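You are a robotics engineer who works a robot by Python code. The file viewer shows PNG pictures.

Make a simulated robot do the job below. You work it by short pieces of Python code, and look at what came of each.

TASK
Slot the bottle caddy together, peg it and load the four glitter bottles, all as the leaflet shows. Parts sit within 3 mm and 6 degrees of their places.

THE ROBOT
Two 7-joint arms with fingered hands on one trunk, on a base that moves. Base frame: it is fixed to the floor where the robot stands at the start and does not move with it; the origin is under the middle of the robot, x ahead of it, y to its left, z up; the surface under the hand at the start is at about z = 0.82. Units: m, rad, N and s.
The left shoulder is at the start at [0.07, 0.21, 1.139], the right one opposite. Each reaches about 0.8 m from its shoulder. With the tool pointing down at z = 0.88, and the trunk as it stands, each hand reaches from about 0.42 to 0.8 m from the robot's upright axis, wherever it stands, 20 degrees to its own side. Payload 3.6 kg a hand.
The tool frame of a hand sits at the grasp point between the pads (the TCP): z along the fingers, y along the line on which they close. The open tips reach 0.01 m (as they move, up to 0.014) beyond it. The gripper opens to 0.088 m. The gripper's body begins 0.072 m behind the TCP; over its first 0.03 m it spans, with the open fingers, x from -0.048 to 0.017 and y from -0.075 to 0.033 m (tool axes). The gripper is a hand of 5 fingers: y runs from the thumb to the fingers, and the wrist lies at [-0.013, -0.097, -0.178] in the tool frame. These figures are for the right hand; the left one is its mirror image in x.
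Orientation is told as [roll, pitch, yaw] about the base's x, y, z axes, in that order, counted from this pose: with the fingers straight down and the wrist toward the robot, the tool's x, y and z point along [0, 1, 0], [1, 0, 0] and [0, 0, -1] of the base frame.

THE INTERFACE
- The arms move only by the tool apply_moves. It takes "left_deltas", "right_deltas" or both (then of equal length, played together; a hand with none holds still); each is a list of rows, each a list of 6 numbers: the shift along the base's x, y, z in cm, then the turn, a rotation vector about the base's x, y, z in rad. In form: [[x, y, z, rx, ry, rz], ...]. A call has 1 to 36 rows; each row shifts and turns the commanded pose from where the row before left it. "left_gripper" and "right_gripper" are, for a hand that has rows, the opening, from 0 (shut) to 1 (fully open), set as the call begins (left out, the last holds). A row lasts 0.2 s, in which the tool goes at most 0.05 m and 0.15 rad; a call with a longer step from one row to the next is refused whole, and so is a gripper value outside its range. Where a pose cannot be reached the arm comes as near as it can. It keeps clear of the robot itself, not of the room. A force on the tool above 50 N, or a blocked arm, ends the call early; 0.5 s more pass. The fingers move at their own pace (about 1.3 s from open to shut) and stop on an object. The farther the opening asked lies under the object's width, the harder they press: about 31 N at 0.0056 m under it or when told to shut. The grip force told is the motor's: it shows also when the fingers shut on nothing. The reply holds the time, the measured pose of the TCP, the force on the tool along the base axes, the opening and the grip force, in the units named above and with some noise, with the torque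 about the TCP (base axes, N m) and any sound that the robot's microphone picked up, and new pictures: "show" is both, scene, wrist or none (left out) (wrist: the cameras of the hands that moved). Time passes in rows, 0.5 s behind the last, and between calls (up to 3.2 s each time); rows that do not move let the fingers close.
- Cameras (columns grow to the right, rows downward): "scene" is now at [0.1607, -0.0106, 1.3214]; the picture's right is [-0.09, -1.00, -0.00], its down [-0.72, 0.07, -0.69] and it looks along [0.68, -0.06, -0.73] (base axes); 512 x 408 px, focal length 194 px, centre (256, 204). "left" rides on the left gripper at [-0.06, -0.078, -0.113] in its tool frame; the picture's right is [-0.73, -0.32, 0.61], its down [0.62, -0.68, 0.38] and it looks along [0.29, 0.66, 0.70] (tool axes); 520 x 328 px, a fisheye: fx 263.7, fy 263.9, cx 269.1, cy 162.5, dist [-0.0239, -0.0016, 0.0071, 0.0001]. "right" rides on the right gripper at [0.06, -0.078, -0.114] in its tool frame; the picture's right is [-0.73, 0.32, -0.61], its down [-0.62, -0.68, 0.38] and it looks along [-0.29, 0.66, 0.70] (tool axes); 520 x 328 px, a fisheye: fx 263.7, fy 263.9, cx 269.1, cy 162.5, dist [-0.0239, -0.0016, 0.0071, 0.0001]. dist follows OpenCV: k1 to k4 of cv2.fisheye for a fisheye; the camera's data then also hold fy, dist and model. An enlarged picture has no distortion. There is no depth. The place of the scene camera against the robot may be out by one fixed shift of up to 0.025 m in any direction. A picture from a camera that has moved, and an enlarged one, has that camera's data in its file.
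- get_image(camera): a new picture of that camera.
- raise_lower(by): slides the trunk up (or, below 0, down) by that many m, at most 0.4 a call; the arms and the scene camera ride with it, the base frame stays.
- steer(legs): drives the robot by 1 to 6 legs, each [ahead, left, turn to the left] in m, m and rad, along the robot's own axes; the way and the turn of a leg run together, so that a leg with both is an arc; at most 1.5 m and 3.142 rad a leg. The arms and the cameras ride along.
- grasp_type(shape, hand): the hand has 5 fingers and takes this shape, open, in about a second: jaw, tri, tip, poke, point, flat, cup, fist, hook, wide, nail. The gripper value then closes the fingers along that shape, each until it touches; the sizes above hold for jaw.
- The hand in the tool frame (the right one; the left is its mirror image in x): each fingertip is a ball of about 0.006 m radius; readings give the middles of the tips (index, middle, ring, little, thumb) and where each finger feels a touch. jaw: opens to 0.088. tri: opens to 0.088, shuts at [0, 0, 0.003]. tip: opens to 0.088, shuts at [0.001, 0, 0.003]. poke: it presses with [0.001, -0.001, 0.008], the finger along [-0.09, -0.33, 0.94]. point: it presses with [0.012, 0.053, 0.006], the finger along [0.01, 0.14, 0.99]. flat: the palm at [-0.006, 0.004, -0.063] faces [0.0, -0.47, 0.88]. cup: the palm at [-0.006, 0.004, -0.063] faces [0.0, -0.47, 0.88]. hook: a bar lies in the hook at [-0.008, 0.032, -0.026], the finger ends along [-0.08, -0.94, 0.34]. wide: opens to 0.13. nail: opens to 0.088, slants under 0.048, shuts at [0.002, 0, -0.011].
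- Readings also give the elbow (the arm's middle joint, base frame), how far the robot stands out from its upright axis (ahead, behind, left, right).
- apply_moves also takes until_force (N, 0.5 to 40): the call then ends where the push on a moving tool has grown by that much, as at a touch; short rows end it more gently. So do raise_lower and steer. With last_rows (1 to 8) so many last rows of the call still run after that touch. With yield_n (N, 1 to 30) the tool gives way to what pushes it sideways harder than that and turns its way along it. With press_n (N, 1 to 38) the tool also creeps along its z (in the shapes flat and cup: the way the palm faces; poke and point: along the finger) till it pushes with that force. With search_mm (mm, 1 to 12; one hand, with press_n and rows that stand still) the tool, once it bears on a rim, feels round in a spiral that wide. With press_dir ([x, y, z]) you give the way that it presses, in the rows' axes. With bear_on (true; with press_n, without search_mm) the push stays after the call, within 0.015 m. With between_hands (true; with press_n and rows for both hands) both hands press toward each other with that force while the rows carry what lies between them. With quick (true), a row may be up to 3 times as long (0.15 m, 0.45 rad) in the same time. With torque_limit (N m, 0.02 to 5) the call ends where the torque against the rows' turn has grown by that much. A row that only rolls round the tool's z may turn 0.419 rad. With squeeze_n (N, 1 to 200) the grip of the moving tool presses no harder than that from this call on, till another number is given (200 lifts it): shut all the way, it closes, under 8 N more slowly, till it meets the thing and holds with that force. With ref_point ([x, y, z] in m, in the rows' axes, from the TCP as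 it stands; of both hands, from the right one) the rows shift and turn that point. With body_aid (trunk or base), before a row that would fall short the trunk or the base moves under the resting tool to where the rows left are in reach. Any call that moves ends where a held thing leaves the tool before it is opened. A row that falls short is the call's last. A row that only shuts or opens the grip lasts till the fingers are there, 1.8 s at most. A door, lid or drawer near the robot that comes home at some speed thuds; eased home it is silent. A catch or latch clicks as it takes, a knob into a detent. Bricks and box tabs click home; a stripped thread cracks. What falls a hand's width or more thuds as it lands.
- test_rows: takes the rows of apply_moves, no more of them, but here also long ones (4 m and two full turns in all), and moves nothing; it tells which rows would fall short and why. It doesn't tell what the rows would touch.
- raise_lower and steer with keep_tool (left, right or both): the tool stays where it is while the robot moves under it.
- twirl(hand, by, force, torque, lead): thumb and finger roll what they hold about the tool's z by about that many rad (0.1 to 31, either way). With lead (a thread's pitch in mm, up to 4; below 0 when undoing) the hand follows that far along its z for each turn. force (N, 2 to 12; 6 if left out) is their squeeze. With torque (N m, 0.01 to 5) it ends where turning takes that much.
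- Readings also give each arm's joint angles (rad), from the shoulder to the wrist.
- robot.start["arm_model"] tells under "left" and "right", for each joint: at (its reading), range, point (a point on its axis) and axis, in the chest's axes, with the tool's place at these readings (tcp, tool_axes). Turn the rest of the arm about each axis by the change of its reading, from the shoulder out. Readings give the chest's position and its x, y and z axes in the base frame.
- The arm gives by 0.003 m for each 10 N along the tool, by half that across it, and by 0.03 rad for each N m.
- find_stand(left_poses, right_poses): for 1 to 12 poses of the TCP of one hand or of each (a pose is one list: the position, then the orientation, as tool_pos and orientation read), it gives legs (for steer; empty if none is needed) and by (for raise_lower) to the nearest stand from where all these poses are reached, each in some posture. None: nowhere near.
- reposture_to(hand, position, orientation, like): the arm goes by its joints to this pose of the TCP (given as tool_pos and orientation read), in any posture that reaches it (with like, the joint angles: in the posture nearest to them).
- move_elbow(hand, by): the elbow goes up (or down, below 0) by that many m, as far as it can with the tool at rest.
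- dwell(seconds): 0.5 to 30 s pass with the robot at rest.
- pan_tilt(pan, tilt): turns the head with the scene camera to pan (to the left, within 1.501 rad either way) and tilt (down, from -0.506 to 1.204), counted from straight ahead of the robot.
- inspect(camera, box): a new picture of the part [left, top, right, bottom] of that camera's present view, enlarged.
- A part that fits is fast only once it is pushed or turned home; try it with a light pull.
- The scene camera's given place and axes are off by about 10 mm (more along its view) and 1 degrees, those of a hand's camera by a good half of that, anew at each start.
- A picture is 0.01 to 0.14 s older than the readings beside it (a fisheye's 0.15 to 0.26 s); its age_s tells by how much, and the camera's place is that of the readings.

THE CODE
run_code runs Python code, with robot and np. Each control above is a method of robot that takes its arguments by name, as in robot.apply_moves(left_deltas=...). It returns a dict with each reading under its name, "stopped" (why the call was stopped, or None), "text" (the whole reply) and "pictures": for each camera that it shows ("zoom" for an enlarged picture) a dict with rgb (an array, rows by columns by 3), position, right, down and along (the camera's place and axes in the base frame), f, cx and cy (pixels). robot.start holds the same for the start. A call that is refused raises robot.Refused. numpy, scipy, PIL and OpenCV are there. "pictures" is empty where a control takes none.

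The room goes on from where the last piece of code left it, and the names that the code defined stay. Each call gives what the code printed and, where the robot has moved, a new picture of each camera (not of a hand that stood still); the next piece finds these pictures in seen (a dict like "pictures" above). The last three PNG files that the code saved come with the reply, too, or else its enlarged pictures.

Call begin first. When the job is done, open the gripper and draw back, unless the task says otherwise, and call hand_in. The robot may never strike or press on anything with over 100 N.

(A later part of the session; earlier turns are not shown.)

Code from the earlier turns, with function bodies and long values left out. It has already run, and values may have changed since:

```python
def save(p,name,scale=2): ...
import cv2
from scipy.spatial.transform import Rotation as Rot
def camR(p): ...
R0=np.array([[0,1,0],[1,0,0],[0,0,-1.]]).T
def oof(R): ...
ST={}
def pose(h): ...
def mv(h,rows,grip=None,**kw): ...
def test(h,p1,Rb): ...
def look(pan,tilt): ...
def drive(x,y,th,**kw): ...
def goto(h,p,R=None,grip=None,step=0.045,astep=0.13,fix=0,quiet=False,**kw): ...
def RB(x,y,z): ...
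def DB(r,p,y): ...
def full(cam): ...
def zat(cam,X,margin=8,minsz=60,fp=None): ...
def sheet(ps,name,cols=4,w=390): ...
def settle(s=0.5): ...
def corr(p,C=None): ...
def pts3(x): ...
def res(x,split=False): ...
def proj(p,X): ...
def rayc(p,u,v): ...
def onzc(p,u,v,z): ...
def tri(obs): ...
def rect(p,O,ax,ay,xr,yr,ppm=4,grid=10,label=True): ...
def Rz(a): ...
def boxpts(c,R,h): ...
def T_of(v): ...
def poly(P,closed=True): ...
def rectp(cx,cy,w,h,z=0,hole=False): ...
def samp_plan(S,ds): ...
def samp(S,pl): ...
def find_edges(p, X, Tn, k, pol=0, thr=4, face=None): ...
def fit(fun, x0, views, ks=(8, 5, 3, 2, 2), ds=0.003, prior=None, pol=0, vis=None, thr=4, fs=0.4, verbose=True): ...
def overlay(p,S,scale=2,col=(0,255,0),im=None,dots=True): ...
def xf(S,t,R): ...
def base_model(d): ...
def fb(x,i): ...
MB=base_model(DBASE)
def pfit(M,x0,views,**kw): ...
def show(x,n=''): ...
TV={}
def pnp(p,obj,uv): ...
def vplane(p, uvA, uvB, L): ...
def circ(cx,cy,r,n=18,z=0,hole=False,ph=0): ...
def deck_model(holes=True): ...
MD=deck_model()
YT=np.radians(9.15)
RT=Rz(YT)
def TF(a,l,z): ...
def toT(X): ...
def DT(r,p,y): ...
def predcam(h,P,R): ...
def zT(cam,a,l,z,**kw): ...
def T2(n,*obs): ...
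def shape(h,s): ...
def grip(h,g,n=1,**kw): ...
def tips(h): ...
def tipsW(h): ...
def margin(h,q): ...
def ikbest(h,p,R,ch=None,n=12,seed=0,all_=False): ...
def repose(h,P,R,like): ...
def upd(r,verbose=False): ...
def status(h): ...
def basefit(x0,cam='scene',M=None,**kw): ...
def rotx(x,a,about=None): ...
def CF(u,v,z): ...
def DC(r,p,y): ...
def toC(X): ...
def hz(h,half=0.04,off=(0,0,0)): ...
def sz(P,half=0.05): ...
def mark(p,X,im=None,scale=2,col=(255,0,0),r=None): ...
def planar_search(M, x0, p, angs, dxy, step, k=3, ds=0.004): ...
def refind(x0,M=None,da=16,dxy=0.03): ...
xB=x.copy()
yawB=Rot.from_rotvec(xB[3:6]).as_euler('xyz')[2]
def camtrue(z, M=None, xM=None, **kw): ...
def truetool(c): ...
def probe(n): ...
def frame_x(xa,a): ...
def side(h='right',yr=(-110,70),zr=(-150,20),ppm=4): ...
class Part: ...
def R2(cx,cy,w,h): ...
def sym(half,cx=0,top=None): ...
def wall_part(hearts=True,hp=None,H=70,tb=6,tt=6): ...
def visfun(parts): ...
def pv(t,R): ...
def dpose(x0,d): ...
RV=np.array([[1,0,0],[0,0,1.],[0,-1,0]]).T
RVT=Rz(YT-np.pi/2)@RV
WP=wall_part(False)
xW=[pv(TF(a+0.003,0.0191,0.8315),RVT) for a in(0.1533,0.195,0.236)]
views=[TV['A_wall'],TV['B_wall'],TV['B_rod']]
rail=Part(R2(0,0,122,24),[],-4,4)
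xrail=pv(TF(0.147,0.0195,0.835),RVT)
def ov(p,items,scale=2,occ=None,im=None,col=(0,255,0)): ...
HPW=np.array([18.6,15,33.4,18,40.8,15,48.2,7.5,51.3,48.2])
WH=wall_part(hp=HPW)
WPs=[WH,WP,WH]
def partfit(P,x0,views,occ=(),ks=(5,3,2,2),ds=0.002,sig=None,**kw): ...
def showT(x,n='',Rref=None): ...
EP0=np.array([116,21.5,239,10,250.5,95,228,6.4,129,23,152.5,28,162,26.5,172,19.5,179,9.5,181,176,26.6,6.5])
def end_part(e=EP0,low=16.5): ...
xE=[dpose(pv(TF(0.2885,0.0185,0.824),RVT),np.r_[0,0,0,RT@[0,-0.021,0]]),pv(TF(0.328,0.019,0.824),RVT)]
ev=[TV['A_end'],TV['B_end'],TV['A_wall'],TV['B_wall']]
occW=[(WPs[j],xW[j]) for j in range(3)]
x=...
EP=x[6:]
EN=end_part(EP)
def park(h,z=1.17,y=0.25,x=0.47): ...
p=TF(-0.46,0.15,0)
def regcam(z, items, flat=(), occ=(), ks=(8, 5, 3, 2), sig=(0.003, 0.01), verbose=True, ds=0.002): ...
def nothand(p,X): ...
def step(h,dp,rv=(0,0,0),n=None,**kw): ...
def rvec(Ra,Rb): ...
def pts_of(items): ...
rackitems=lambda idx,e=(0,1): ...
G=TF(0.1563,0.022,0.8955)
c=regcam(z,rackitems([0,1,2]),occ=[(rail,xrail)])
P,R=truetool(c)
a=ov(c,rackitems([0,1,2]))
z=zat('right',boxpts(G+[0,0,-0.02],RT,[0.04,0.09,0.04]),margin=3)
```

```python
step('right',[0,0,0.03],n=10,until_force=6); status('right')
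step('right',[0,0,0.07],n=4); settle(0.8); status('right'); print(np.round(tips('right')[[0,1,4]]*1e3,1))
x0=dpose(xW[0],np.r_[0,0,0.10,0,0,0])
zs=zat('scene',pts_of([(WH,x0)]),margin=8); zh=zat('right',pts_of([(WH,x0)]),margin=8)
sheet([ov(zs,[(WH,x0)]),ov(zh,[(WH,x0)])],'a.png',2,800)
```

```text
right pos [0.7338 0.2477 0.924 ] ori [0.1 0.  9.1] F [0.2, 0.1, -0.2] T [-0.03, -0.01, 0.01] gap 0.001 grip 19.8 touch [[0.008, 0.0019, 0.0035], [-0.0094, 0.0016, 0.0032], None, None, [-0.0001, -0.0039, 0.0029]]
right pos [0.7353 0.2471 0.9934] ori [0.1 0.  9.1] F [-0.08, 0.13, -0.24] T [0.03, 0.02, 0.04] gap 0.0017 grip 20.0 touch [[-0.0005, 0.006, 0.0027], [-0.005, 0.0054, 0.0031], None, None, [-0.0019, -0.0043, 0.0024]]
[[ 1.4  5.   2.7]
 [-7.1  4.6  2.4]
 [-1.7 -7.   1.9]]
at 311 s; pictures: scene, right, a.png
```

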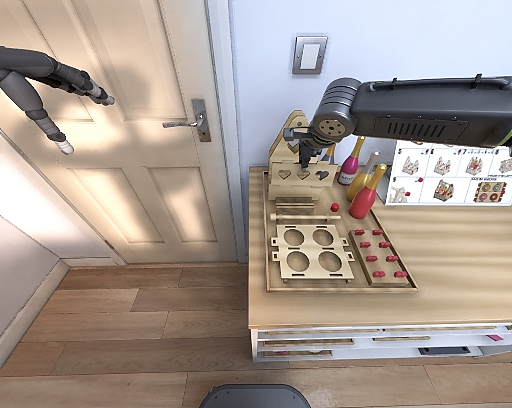

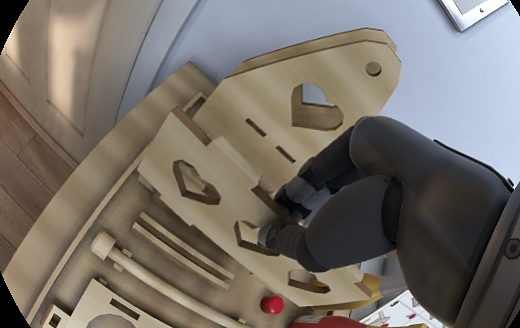

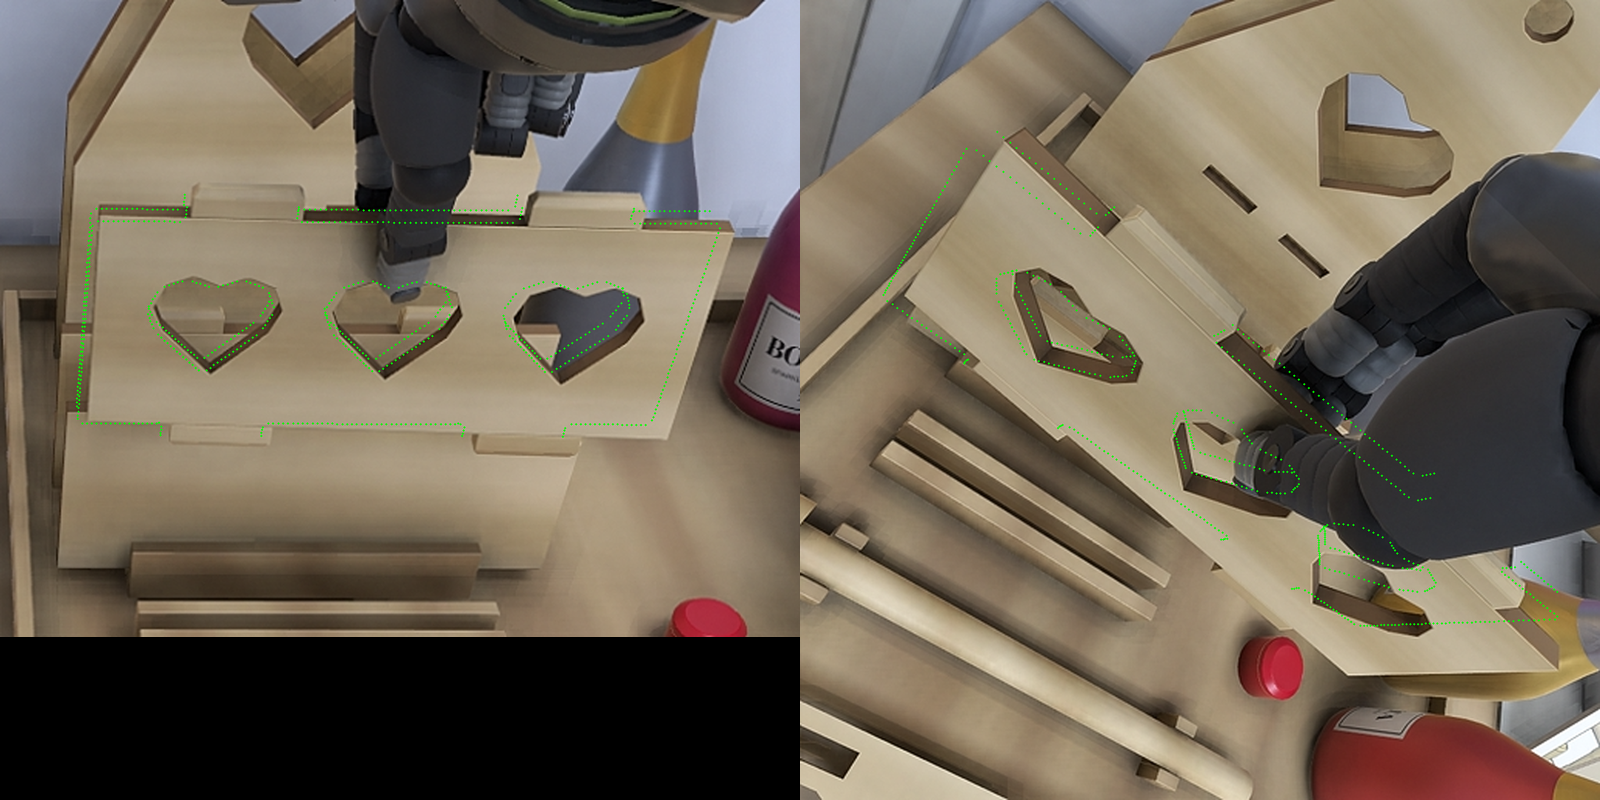

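```python
def partfit(P,x0,views,occ=(),ks=(5,3,2,2),ds=0.002,sig=None,about=None,**kw):
    t0=T_of(x0)[0]; ab=t0 if about is None else np.array(about)
    def ps(d):
        dR=Rot.from_rotvec(d[3:6]).as_matrix(); return pv(ab+dR@(t0-ab)+d[:3],dR@T_of(x0)[1])
    pr=(lambda d:d/np.array(sig)) if sig is not None else None
    v0=visfun(lambda d:[(P,ps(d))]+list(occ))
    d=fit(lambda d,i:xf(P.S,*T_of(ps(d))),np.zeros(6),views,ks=ks,ds=ds,vis=lambda d,i,p,X:v0(d,i,p,X)&nothand(p,X),prior=pr,**kw)
    s,M=fit.last; n=sum(len(m[1]) for m in M); partfit.score=int((abs(s.fun[:n])<0.6).sum())
    return ps(d)
def multifit(P,x0,views,about,rots,**kw):
    best=(-1,None)
    for rv in rots:
        dR=Rot.from_rotvec(np.radians(rv)).as_matrix(); t,R=T_of(x0)
        y=partfit(P,pv(about+dR@(t-about),dR@R),views,about=about,ks=(12,8,5,3),ds=0.004,sig=[.002]*3+[.03]*3,verbose=False,**kw)
        if partfit.score>best[0]: best=(partfit.score,y)
    return partfit(P,best[1],views,about=about,ks=(3,2,2),**kw)
def inhand(z,y):
    P,R=truetool(corr(z)); t,Ry=T_of(y); return pv(R.T@(t-P),R.T@Ry)
def fromhand(P,R,yh):
    t,Ry=T_of(yh); return pv(P+R@t,R@Ry)
RWH=R0.T@Rz(-np.pi/2)@RV
def showH(yh,Rref=None):
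    t,R=T_of(yh); Rref=RWH if Rref is None else Rref; print('in hand',np.round(t*1e3,1),np.degrees(rvec(Rref,R)).round(2))
P,R=pose('right')
y=multifit(WH,x0,[zh],P,[(0,0,a) for a in(-8,-4,0,4)]); showT(y); yh=inhand(zh,y); showH(yh)
ys=partfit(WH,y,[zs]); showT(ys)
a=ov(zh,[(WH,y)])
settle(5); status('right')
zh=zat('right',pts_of([(WH,y)]),margin=8); y=partfit(WH,y,[zh],ks=(8,5,3,2)); yh=inhand(zh,y); showH(yh)
sheet([a,ov(zs,[(WH,ys)])],'a.png',2,800)
```

```text
fit: ['right 438/734 in 412 med 0.12']
 [150.4  16.7 930.5] rot(a,l,z) deg [-0.09  2.46 -6.3 ]
in hand [-4.6 -4.3 62.2] [ 2.56 -0.28  6.29]
fit: ['scene 486/731 in 416 med 0.25']
 [153.4  16.1 931.4] rot(a,l,z) deg [-0.5   2.24 -3.6 ]
right pos [0.7353 0.2471 0.9934] ori [ 0.1 -0.1  9.1] F [-0.02, 0.04, -0.37] T [0.02, 0.02, -0.02] gap 0.0 grip 19.9 touch [[0.005, 0.0061, 0.0024], None, None, None, [0.0112, 0.0046, -0.0011]]
fit: ['right 111/731 in 48 med 0.91']
in hand [-4.8 -4.2 61.6] [3.34 0.9  3.88]
at 316 s; pictures: scene, a.png
```

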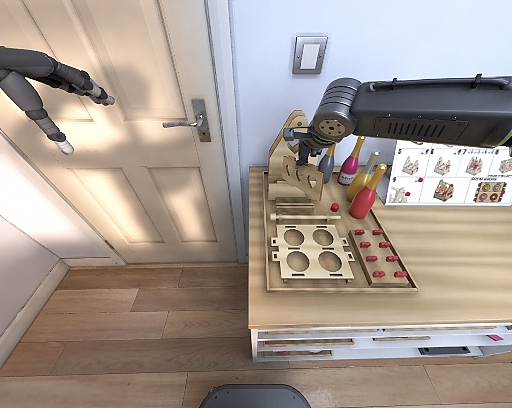

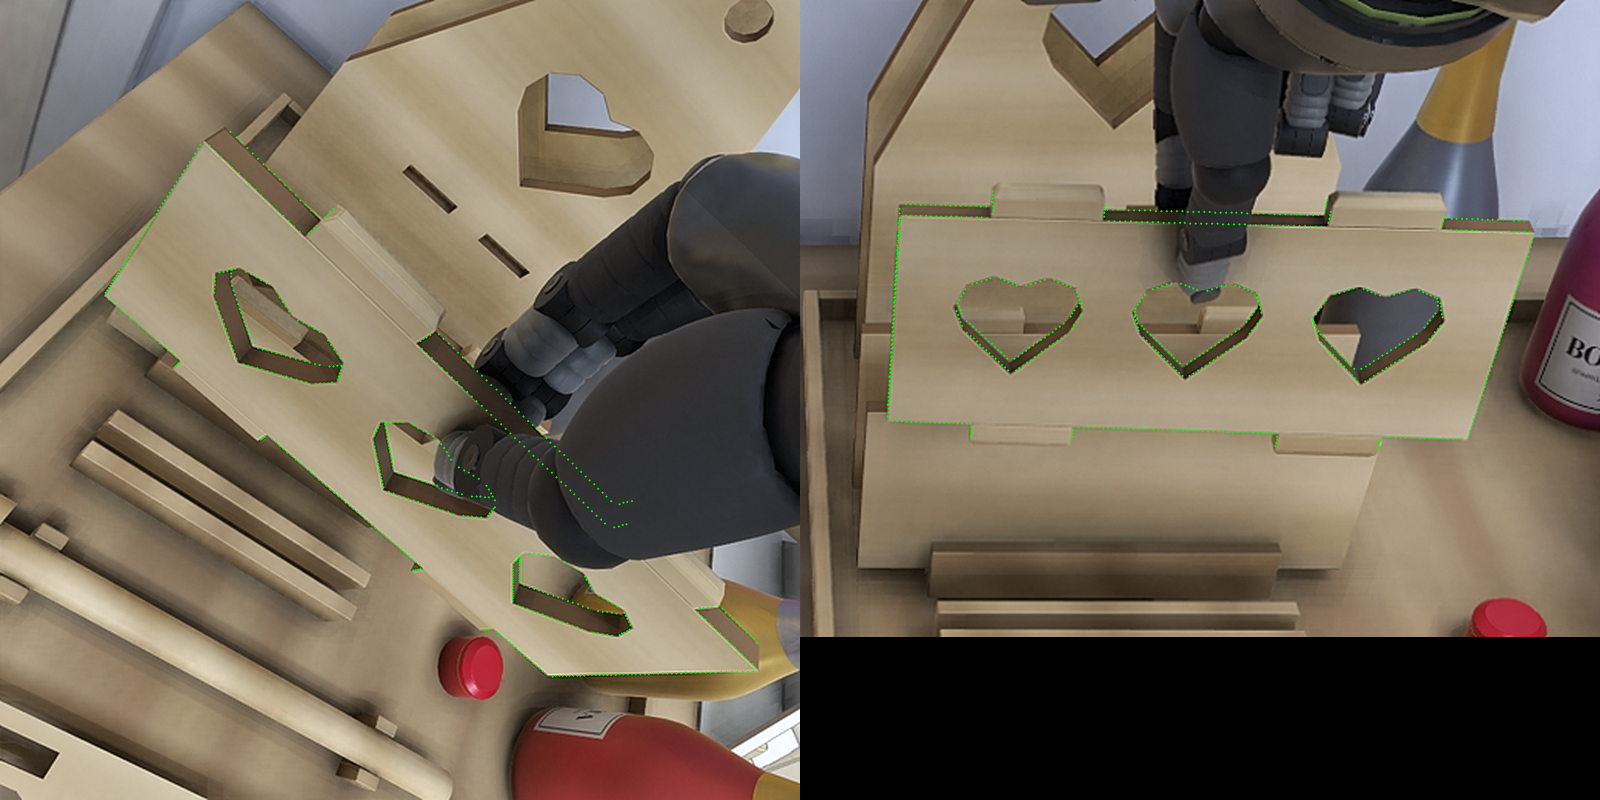

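```python
print(np.round(tips('right')*1e3,1))
zs=zat('scene',pts_of([(WH,y)]),margin=12); fh=full('right')
save(zs,'a.png'); save(zh,'b.png'); save(fh,'c.png')
```

```text
[[  2.3   7.4   4.4]
 [ -7.1  -7.1  -3. ]
 [-20.9  -4.1 -55.3]
 [-30.8  -4.3 -59.3]
 [ 14.3   2.8  -0.9]]
at 316 s; pictures: a.png, b.png, c.png
```

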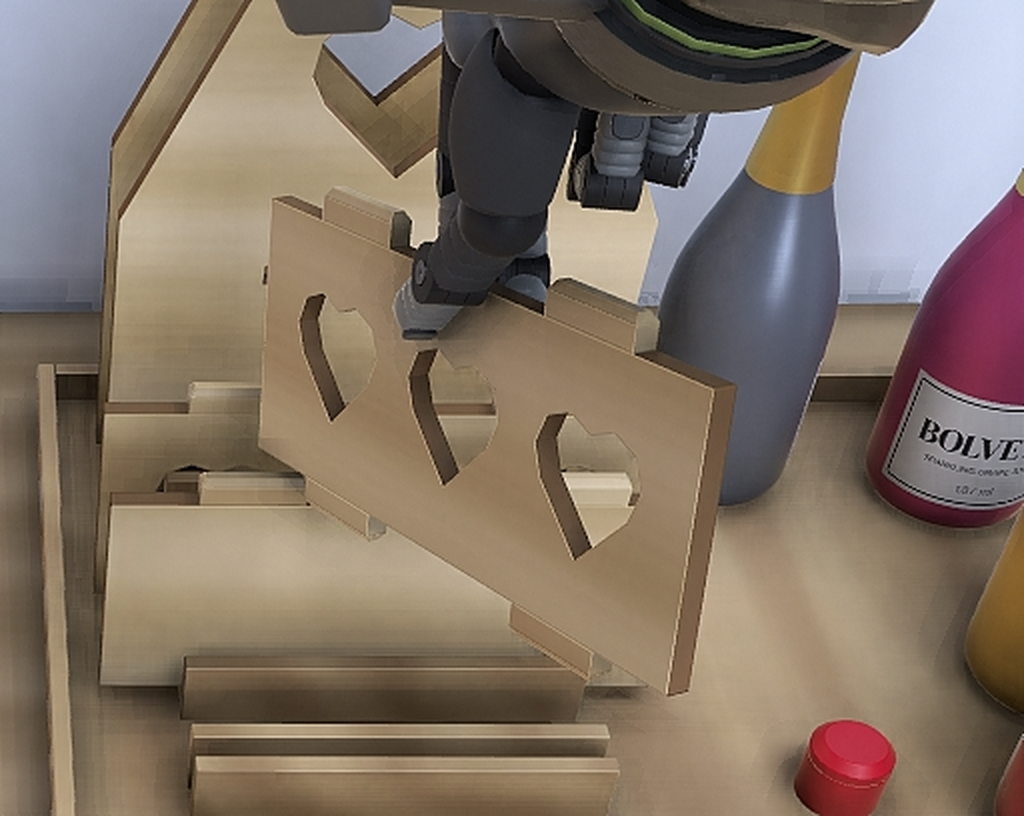

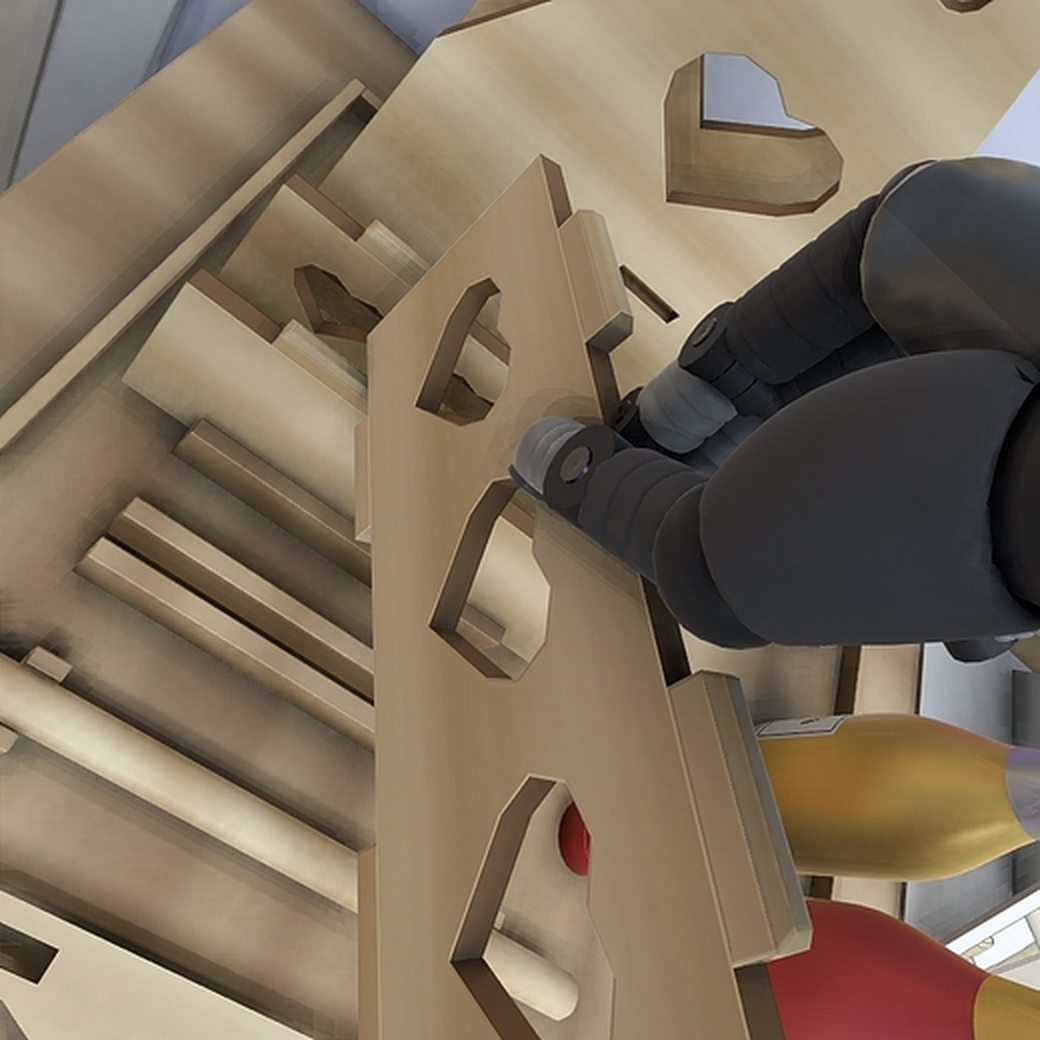

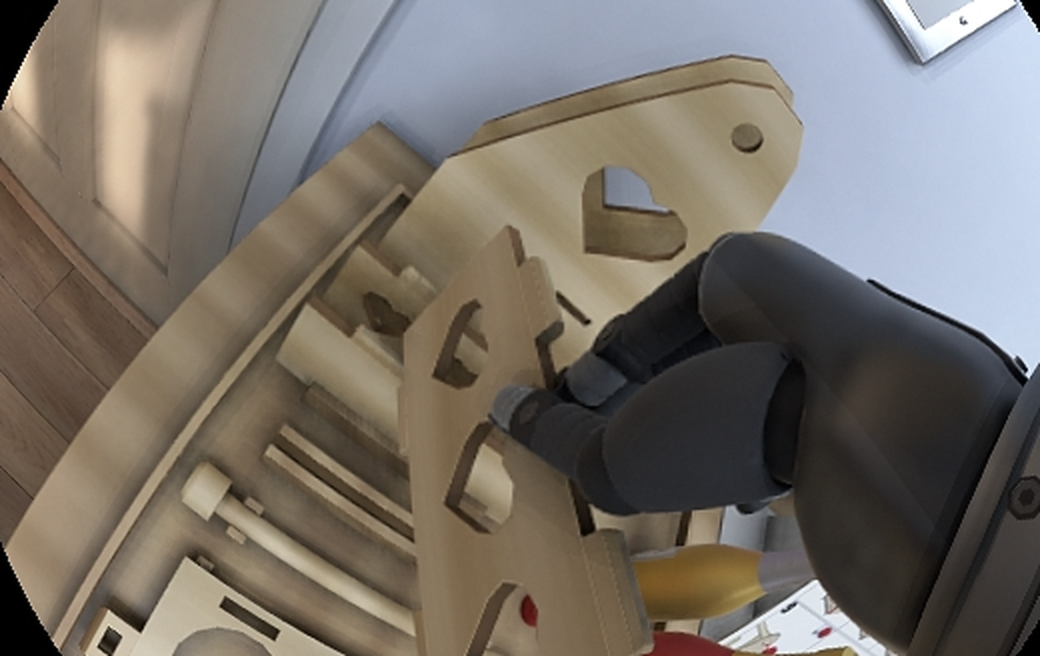

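```python
mv('right',[[0]*6]*2,squeeze_n=8); status('right'); print(np.round(tips('right')[[0,1,4]]*1e3,1))
settle(1.0); status('right'); print(np.round(tips('right')[[0,1,4]]*1e3,1))
zs=zat('scene',pts_of([(WH,y)]),margin=12); save(zs,'a.png')
```

```text
right pos [0.7353 0.2471 0.9934] ori [ 0.1 -0.1  9.1] F [-0.28, 0.22, -0.21] T [0.05, 0.01, 0.01] gap 0.0 grip 8.5 touch [[0.0093, 0.0059, 0.004], [-0.005, -0.0041, -0.0002], None, None, [0.0128, 0.0004, 0.0012]]
[[ 6.4  7.9  5.6]
 [-7.6 -1.4  0.5]
 [15.6 -1.2  0.9]]
right pos [0.7353 0.2471 0.9934] ori [ 0.1 -0.1  9.1] F [-0.06, -0.17, -0.54] T [0.0, 0.01, -0.01] gap 0.0 grip 7.9 touch [[0.0081, 0.0055, 0.0038], [-0.0043, -0.0048, 0.0003], None, None, [0.012, 0.0008, 0.0016]]
[[ 6.1  8.8  5.5]
 [-8.5 -0.9  1.1]
 [13.9 -1.6  0.9]]
at 318 s; pictures: scene, a.png
```

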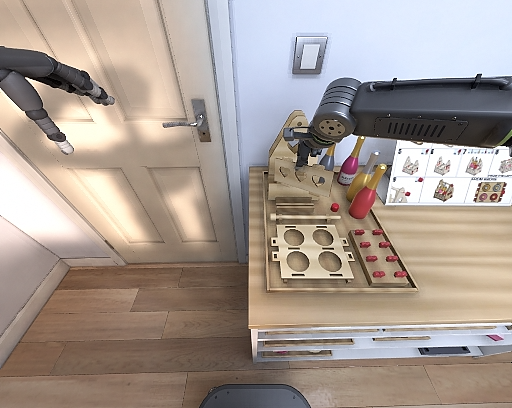

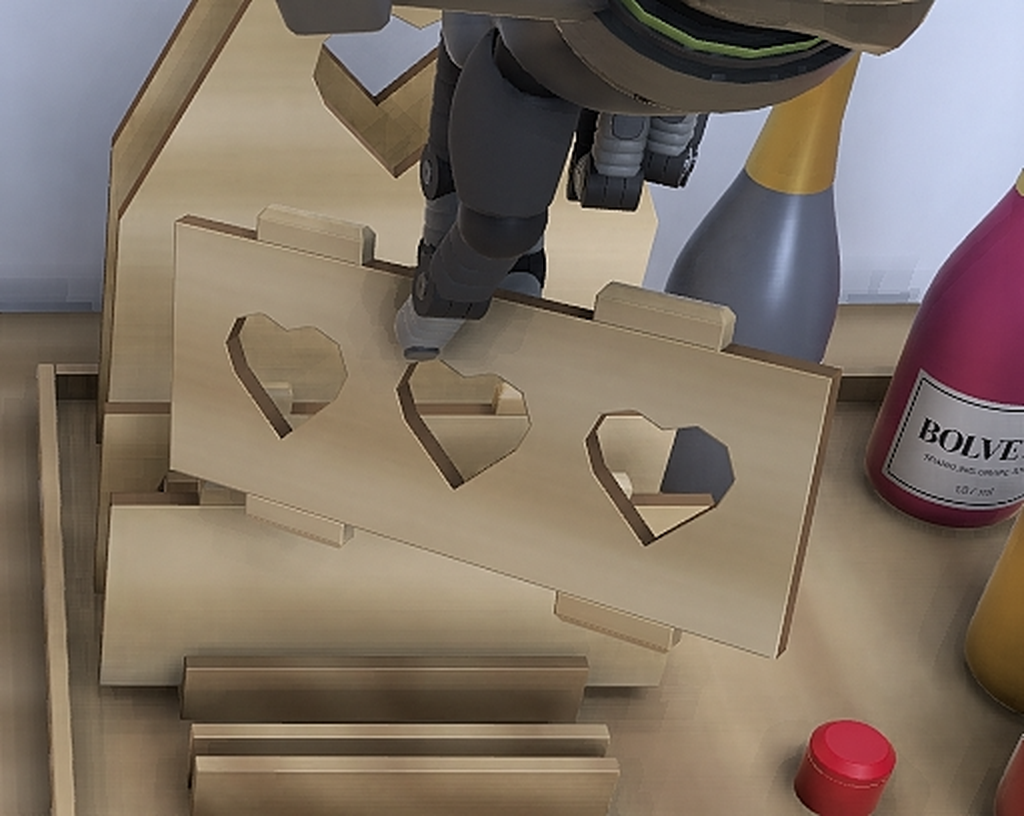

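```python
y=pnp(zs,[(-.085,.07,.003),(.085,.07,.003),(.085,0,.003),(-.085,0,.003),(0,.0186,.003)],np.array([(176,223),(834,379),(778,657),(169,471),(455,489)])/2)
ys=partfit(WH,y,[zs]); showT(ys)
for i in range(3):
    zh=zat('right',boxpts(pose('right')[0]+[0,0,-0.03],RT,[0.04,0.085,0.04]),margin=3); y=partfit(WH,ys,[zh],ks=(8,5,3,2)); showT(y); showH(inhand(zh,y))
    if i<2: settle(1.0); print(np.round(tips('right')[[0,1,4]]*1e3,1).tolist())
    ys=y
save(ov(zh,[(WH,y)]),'a.png',1)
```

```text
fit: ['scene 496/734 in 435 med 0.23']
 [139.8  21.8 931.7] rot(a,l,z) deg [ -6.04  11.37 -39.65]
fit: ['right 464/734 in 431 med 0.19']
 [138.2  21.2 930. ] rot(a,l,z) deg [ -5.7   10.78 -38.88]
in hand [ -0.1 -16.4  62.6] [10.83 -5.92 38.88]
[[6.1, 8.8, 5.5], [-8.5, -0.9, 1.1], [14.8, -0.2, 1.6]]
fit: ['right 464/730 in 425 med 0.17']
 [138.3  21.3 930.1] rot(a,l,z) deg [ -5.63  10.83 -39.44]
in hand [  0.  -16.3  62.6] [10.88 -5.85 39.44]
[[6.1, 8.8, 5.5], [-7.6, -1.3, -0.5], [14.8, -0.2, 1.6]]
fit: ['right 464/734 in 427 med 0.18']
 [138.1  21.6 930.1] rot(a,l,z) deg [ -5.67  10.88 -40.3 ]
in hand [  0.3 -16.6  62.5] [10.93 -5.89 40.3 ]
at 320 s; pictures: scene, a.png
```

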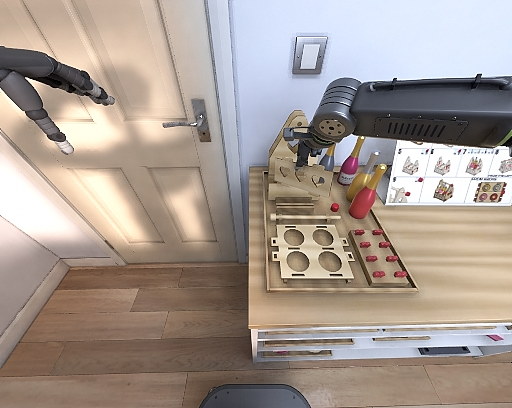

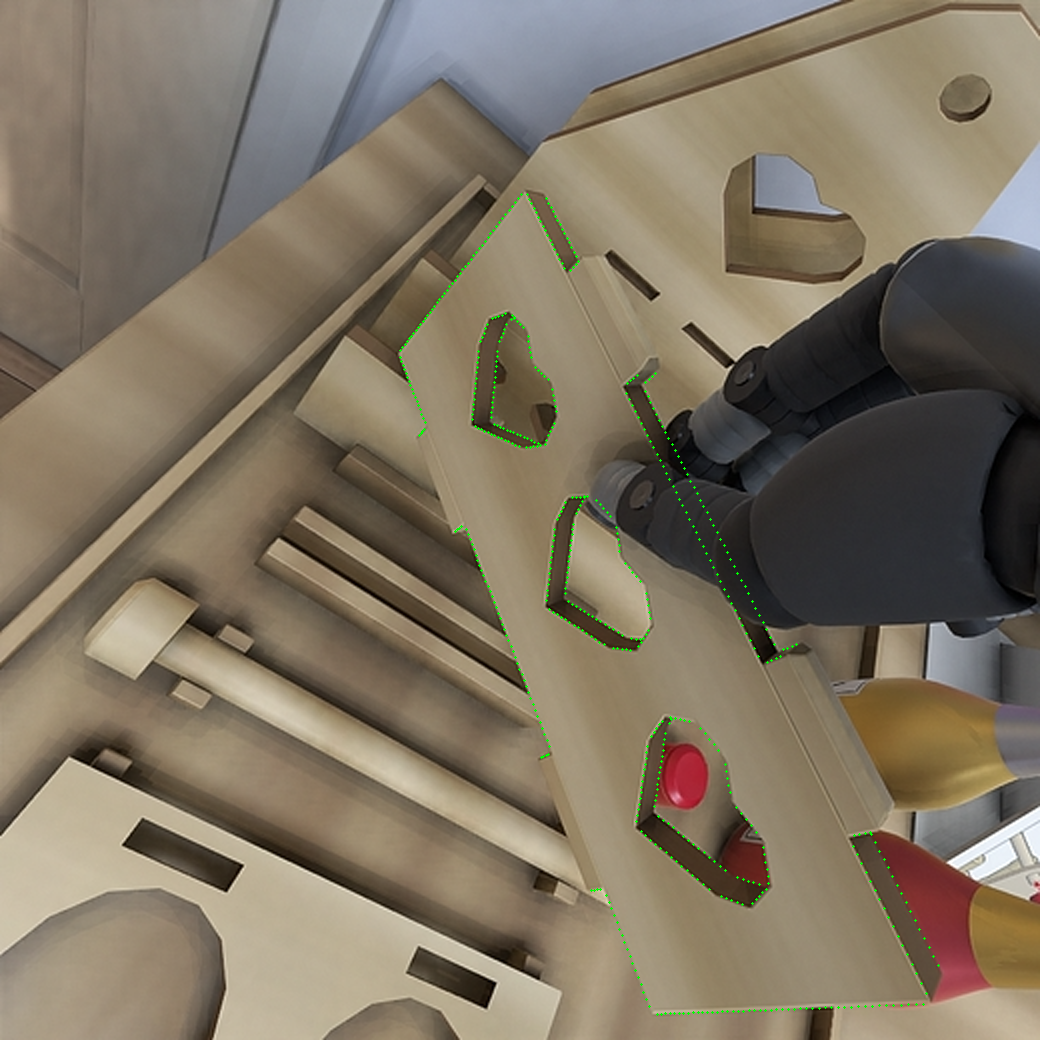

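```python
def watch(P,y,h='right',box=(0.04,0.085,0.04),off=-0.03,rots=None):
    zh=zat(h,boxpts(pose(h)[0]+[0,0,off],RT,box),margin=3)
    y=multifit(P,y,[zh],pose(h)[0],rots or [(0,0,0),(0,0,5),(0,0,10),(0,0,-4)],) ; showT(y); showH(inhand(zh,y)); print(ST['time'],ST[h+'_gripper_force'],np.round(tips(h)[[0,1,4]]*1e3,1).tolist()); watch.z=zh
    return y
mv('right',[[0]*6]*2,squeeze_n=4); y=watch(WH,y)
settle(1.5); y=watch(WH,y)
save(ov(watch.z,[(WH,y)]),'a.png',1)
```

```text
fit: ['right 463/730 in 425 med 0.15']
 [140.3  21.3 929.1] rot(a,l,z) deg [ -4.33   8.56 -35.06]
in hand [ -0.  -14.4  63.7] [ 8.62 -4.55 35.05]
321.3 4.1 [[6.8, 7.9, 5.2], [-8.0, -0.6, 1.6], [12.3, -4.2, 1.3]]
fit: ['right 457/734 in 432 med 0.15']
 [146.1  18.4 927.8] rot(a,l,z) deg [ -3.65   3.11 -27.42]
in hand [-2.9 -8.6 64.9] [ 3.18 -3.86 27.4 ]
322.8 4.5 [[8.4, 8.5, 4.6], [-8.0, -0.6, 1.6], [11.5, -5.7, 2.6]]
at 323 s; pictures: scene, a.png
```

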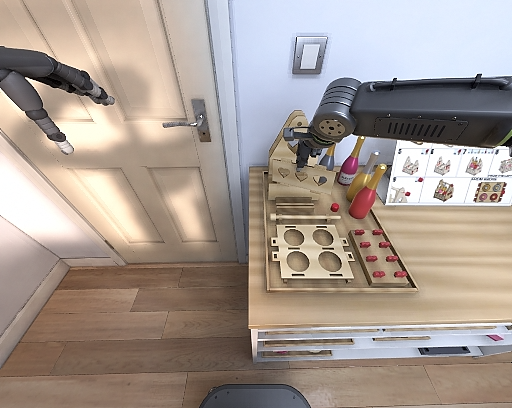

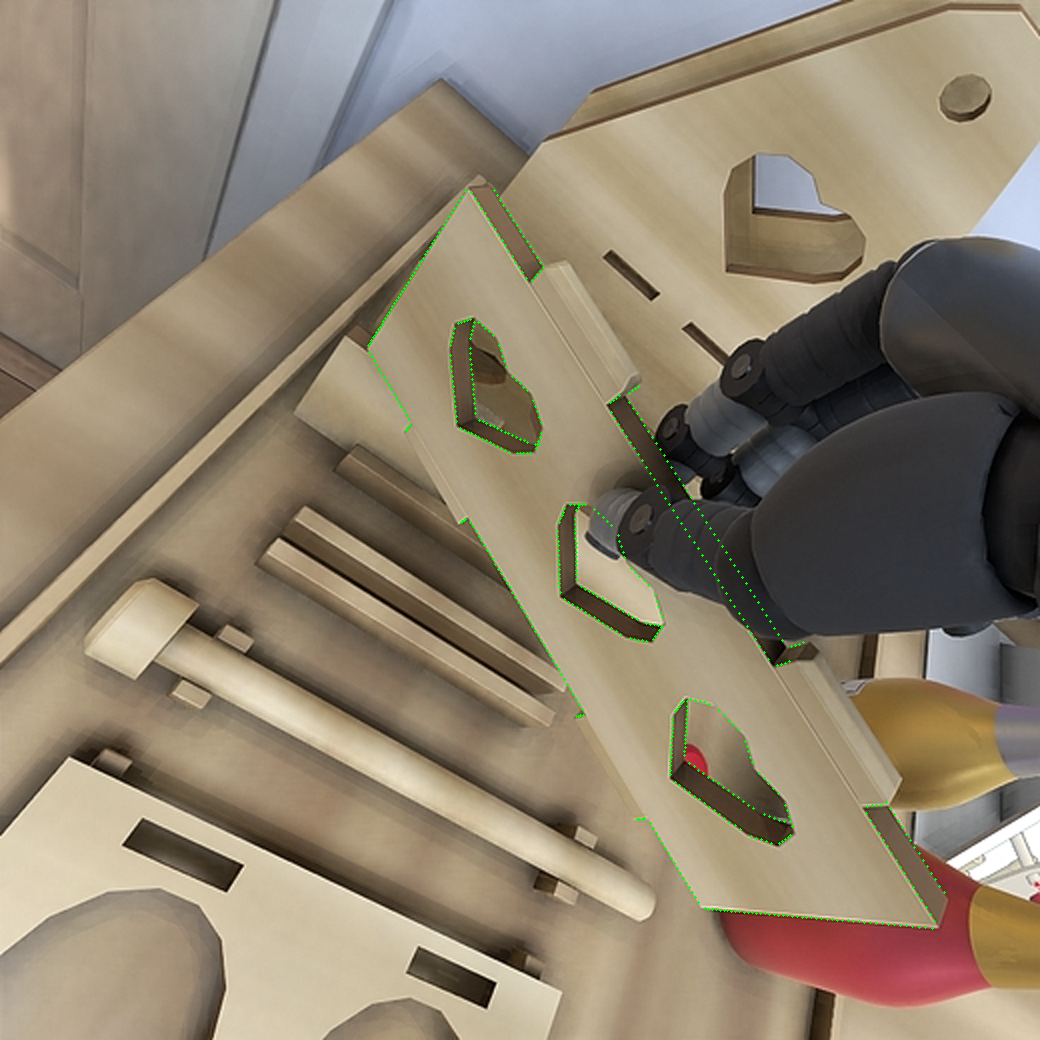

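```python
settle(1.5); y=watch(WH,y); status('right')
settle(1.5); y=watch(WH,y); status('right')
save(ov(watch.z,[(WH,y)]),'a.png',1)
```

```text
fit: ['right 457/736 in 434 med 0.15']
 [146.1  18.4 927.8] rot(a,l,z) deg [ -3.65   3.11 -27.41]
in hand [-2.9 -8.6 64.9] [ 3.17 -3.86 27.4 ]
324.3 4.3 [[8.4, 8.5, 4.6], [-8.0, -0.6, 1.6], [11.5, -5.7, 2.6]]
right pos [0.7353 0.2471 0.9934] ori [0.1 0.  9.1] F [0.0, 0.13, -0.29] T [0.0, 0.0, 0.01] gap 0.0 grip 4.3 touch [[0.0089, 0.0047, 0.0039], [-0.0055, -0.0032, 0.001], None, None, [0.0096, -0.0019, 0.0036]]
fit: ['right 456/733 in 431 med 0.15']
 [146.1  18.4 927.8] rot(a,l,z) deg [ -3.64   3.1  -27.41]
in hand [-2.9 -8.6 64.9] [ 3.16 -3.85 27.39]
325.8 3.9 [[8.4, 8.5, 4.6], [-8.0, -0.6, 1.6], [11.5, -5.7, 2.6]]
right pos [0.7353 0.2471 0.9934] ori [0.1 0.  9.1] F [0.02, 0.0, -0.3] T [0.01, 0.0, 0.03] gap 0.0 grip 3.9 touch [[0.0091, 0.0046, 0.0042], [-0.0061, -0.0029, 0.0014], None, None, [0.0094, -0.0023, 0.0035]]
at 326 s; pictures: scene, a.png
```

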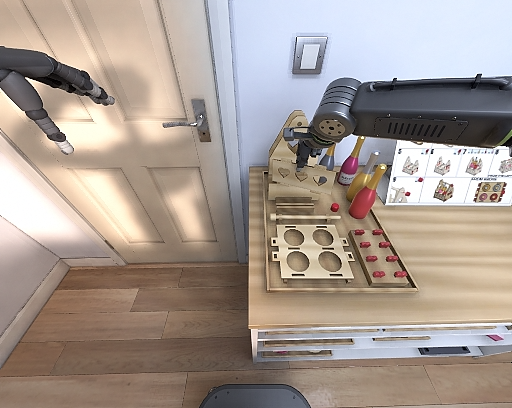

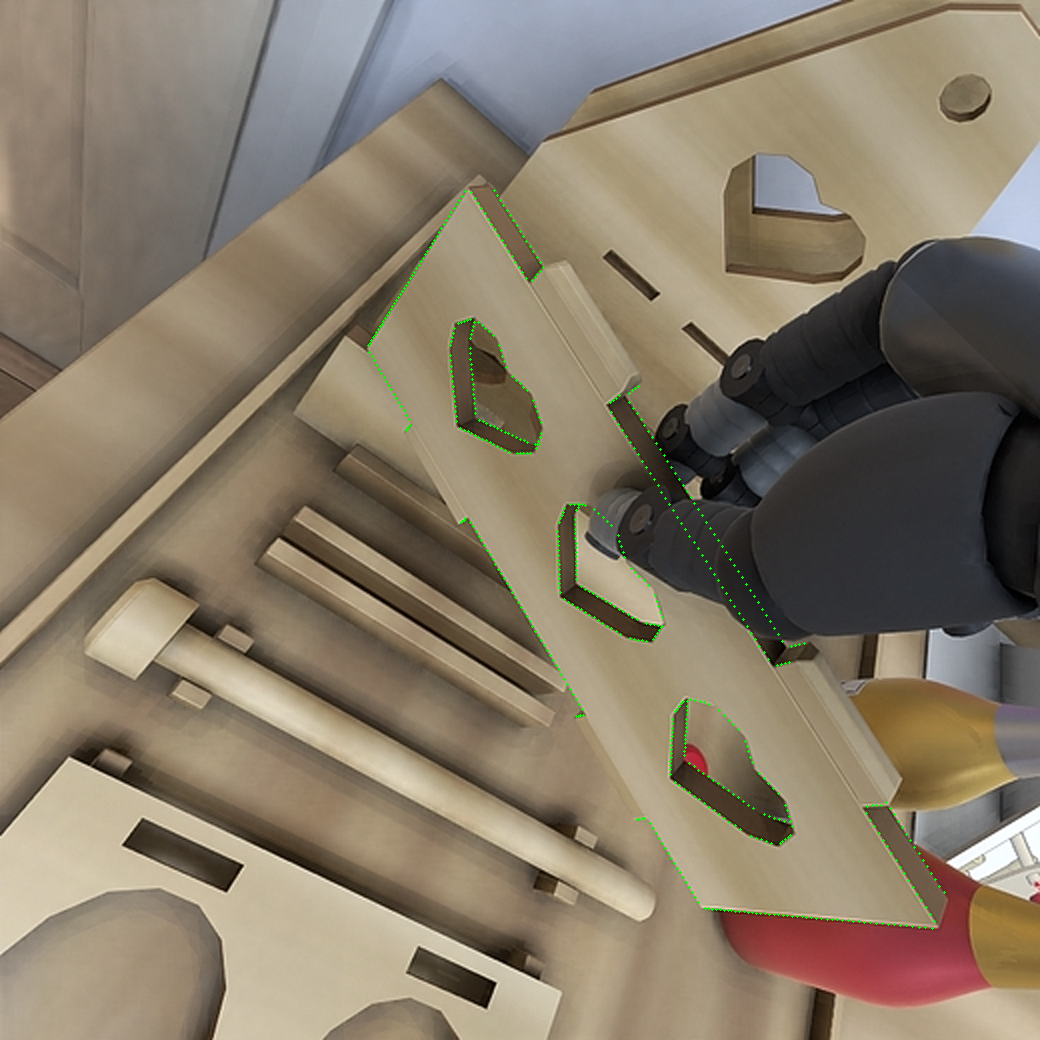

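```python
yh=inhand(watch.z,y)
def tool_for(yh,t,R):
    th,Rh=T_of(yh); Rt=R@Rh.T; return np.array(t)-Rt@th,Rt
def standC(u,v,dh=0,**kw):
    p=CF(u,v,0); print('edge clearance',round(-0.165-toT(p)[0],3)); assert -0.165-toT(p)[0]>0.275
    return drive(p[0],p[1],yawB+np.pi/2+np.radians(dh),**kw)
def standT(a,l,dh=0,**kw):
    p=TF(a,l,0); assert -0.165-a>0.275
    return drive(p[0],p[1],YT+np.radians(dh),**kw)
step('right',RT@[-0.03,0,0.05],n=4)
P,R=tool_for(yh,TF(0.05,0.02,1.06),RVT); print(np.degrees(oof(R)),test('right',P,R)['text'][:200])
goto('right',P,R,step=0.025,astep=0.06); status('right')
standC(-0.08,-0.50); status('right')
look(-0.1,0.85); settle()
x=refind(xB,da=2,dxy=0.003)
```

```text
[ 2.9641 -3.9434 36.4528] every row is in reach
right fingertips at the last pose, as now bent (base frame): [[0.637, 0.244, 1.124], [0.641, 0.227, 1.126], [0.643, 0.209, 1.179], [0.648, 0.2, 1.183], [0.624, 0.238, 1.125]]
right at [0.6365 0.2324 1.1286] [ 3.2 -3.7 36.6] err mm [1.8 1.  3.2] deg 0.31 F [0.1, 0.4, -0.1] q [2.087, 0.873, -1.686, 1.904, 1.618, -1.105, 0.639]
right pos [0.6365 0.2324 1.1286] ori [ 3.2 -3.7 36.6] F [0.1, 0.4, -0.1] T [0.01, 0.01, -0.01] gap 0.0 grip 4.4 touch [[0.0081, 0.0048, 0.004], [-0.0063, -0.0025, 0.0007], None, None, [0.0088, -0.0014, 0.0029]]
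edge clearance 0.344
base [ 0.2077 -0.6175  0.378 ] asked [ 0.2022 -0.6216  0.3684]
right pos [ 0.7335 -0.5418  1.1276] ori [ 2.8 -4.  49.3] F [-0.5, 0.0, -1.1] T [0.01, 0.0, -0.01] gap 0.0 grip 4.4 touch [[0.0094, 0.0047, 0.0045], [-0.0053, -0.0034, 0.0011], None, None, [0.01, -0.0018, 0.0032]]
fit: ['scene 502/504 in 486 med 0.18']
 t [ 0.6983 -0.5162  0.8407] rpy [  0.05   0.01 -68.9 ]
at 336 s; pictures: scene, right, left, 583_zoom.png
```

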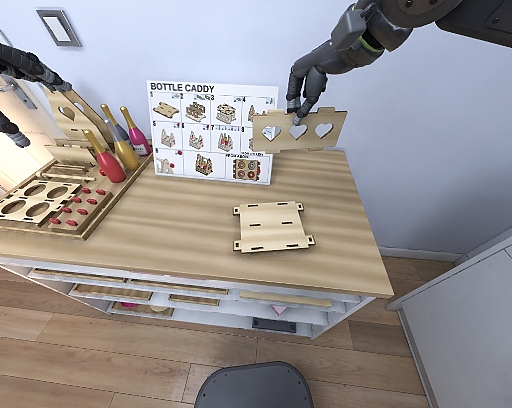

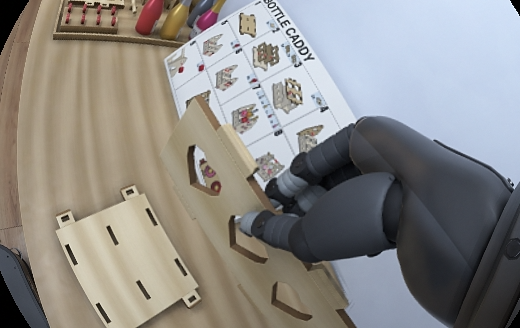

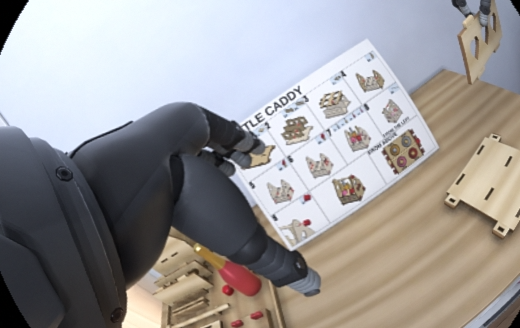

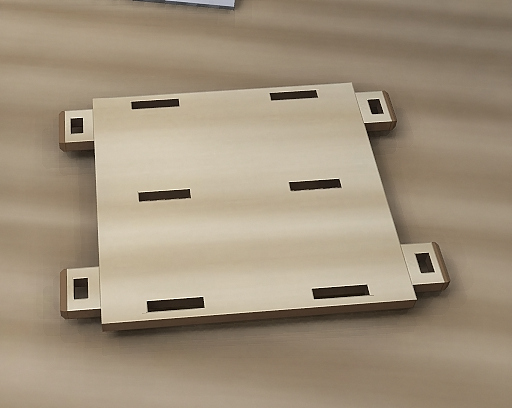

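```python
def plate_part(tv,th,M,holes=()):
    o=[(-85,-80),(85,-80),(85,-tv-13),(105,-tv-13),(105,-tv+13),(85,-tv+13),(85,tv-13),(105,tv-13),(105,tv+13),(85,tv+13),(85,80),(-85,80),(-85,tv+13),(-105,tv+13),(-105,tv-13),(-85,tv-13),(-85,-tv+13),(-105,-tv+13),(-105,-tv-13),(-85,-tv-13)]
    P=Part(o,[R2(a*45,b*72,30.6,6.5) for a in(-1,1) for b in(-1,0,1)]+[R2(a*95.6,b*tv,7.7,12.55) for a in(-1,1) for b in(-1,1)]+list(holes),-th,0)
    P.S=M; return P
BP=plate_part(58,9,MB)
a_=np.arange(24)*np.pi/12
DP=plate_part(22,6,MD,[np.c_[a*40+28.5*np.cos(a_),b*36+28.5*np.sin(a_)] for a in(-1,1) for b in(-1,1)])
ZB=0.8407
def setB(x):
    global xB,yawB
    yawB=Rot.from_rotvec(x[3:6]).as_euler('xyz')[2]; xB=np.r_[x[0],x[1],ZB,0,0,yawB]
setB(x)
def inC(u,v,z,R=np.eye(3)): return pv(CF(u,v,ZB+z),Rz(yawB)@R)
ASM=[]   # assembled parts: (Part, pose relative to the base top)
def asm(): return [(BP,xB)]+[(P,pv(CF(*r[:2],ZB+r[2]),Rz(yawB)@T_of(r)[1])) for P,r in ASM]
def relC(y):
    t,R=T_of(y); return pv(toC(t)-[0,0,ZB],Rz(-yawB)@R)
def showC(y,Rref=RV,n=''):
    t,R=T_of(relC(y)); e=np.degrees(rvec(Rref,R)); print(n,'uvz',np.round(t*1e3,2),'rot(u,v,z)',e.round(2)); return t,e
def fitB(views,occ=(),ks=(5,3,2),free=False):
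    # planar pose of the caddy from head-camera pictures
    items=asm(); t0=xB[:3].copy(); S=np.concatenate([xf(P.S,*T_of(y)) for P,y in items])
    def tr(d): return (S-t0)@Rz(d[2]).T+t0+[d[0],d[1],0]
    def vis(d,i,p,X):
        Xw=(X-t0-[d[0],d[1],0])@Rz(d[2])+t0; Cw=(np.array(p['position'])-t0-[d[0],d[1],0])@Rz(d[2])+t0; ok=nothand(p,X)
        for P,y in items: ok&=~P.hides(y,Xw,Cw)
        for P,y in occ: ok&=~P.hides(y,X,np.array(p['position']))
        return ok
    d=fit(lambda d,i:tr(d),np.zeros(3),views,ks=ks,ds=0.002,vis=vis)
    setB(np.r_[t0+[d[0],d[1],0],0,0,yawB+d[2]]); print('caddy moved',np.round(d[:2]*1e3,2),'mm',round(np.degrees(d[2]),2),'deg')
def measure(P,y,h,focus=None,ks=(8,5,3,2),rots=None,Rref=RV,hfocus=None):
    pts=np.r_[pts_of([(P,y)]),pts_of([(BP,xB)])] if focus is None else focus
    zs=zat('scene',pts,margin=2); fitB([zs],occ=[(P,y)])
    zh=zat(h,pts if hfocus is None else hfocus,margin=2); c=regcam(zh,asm(),occ=[(P,y)])
    if rots: y=multifit(P,y,[zs,c],pose(h)[0],rots,occ=asm())
    else: y=partfit(P,y,[zs,c],occ=asm(),ks=ks)
    showC(y,Rref); measure.v=(zs,c); measure.tool=truetool(c)
    return y
def showm(items,name='a.png'): sheet([ov(p,items+asm()) for p in measure.v],name,2,800)
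def movepart(h,y,tgt,n=None,**kw):
    # move the held part from its measured pose y to tgt
    t,R=T_of(y); t1,R1=T_of(tgt); P,Rt=pose(h); rv=rvec(R,R1)
    dp=t1+Rot.from_rotvec(rv).as_matrix()@(P-t)-P
    return step(h,dp,rv,n=n,**kw)
tgt=inC(0,0.072,0.03,RV); P,R=tool_for(yh,*T_of(tgt)); print(test('right',P,R)['text'][:150])
goto('right',P,R,step=0.025,astep=0.06); settle(0.8)
y=measure(WH,tgt,'right',rots=[(0,0,0),(0,0,3),(0,0,-3)]); showm([(WH,y)])
```

```text
every row is in reach
right fingertips at the last pose, as now bent (base frame): [[0.769, -0.477, 0.932], [0.776, -0.493, 0.934], [0.782, -0.51, 0.9
right at [ 0.77   -0.4884  0.9367] [ 3.  -4.2 48.2] err mm [ 1.5 -0.8  0.6] deg 0.29 F [0.6, -1.0, -0.8] q [1.714, 0.724, -1.855, 1.817, 1.122, -0.784, 0.881]
fit: ['scene 750/750 in 741 med 0.18']
caddy moved [-0.01 -0.07] mm -0.0 deg
fit: ['right 694/750 in 684 med 0.07']
fit: ['scene 493/732 in 440 med 0.19', 'right 403/732 in 387 med 0.12']
 uvz [-1.04 77.36 29.86] rot(u,v,z) [1.48 1.76 2.91]
at 339 s; pictures: scene, right, a.png
```

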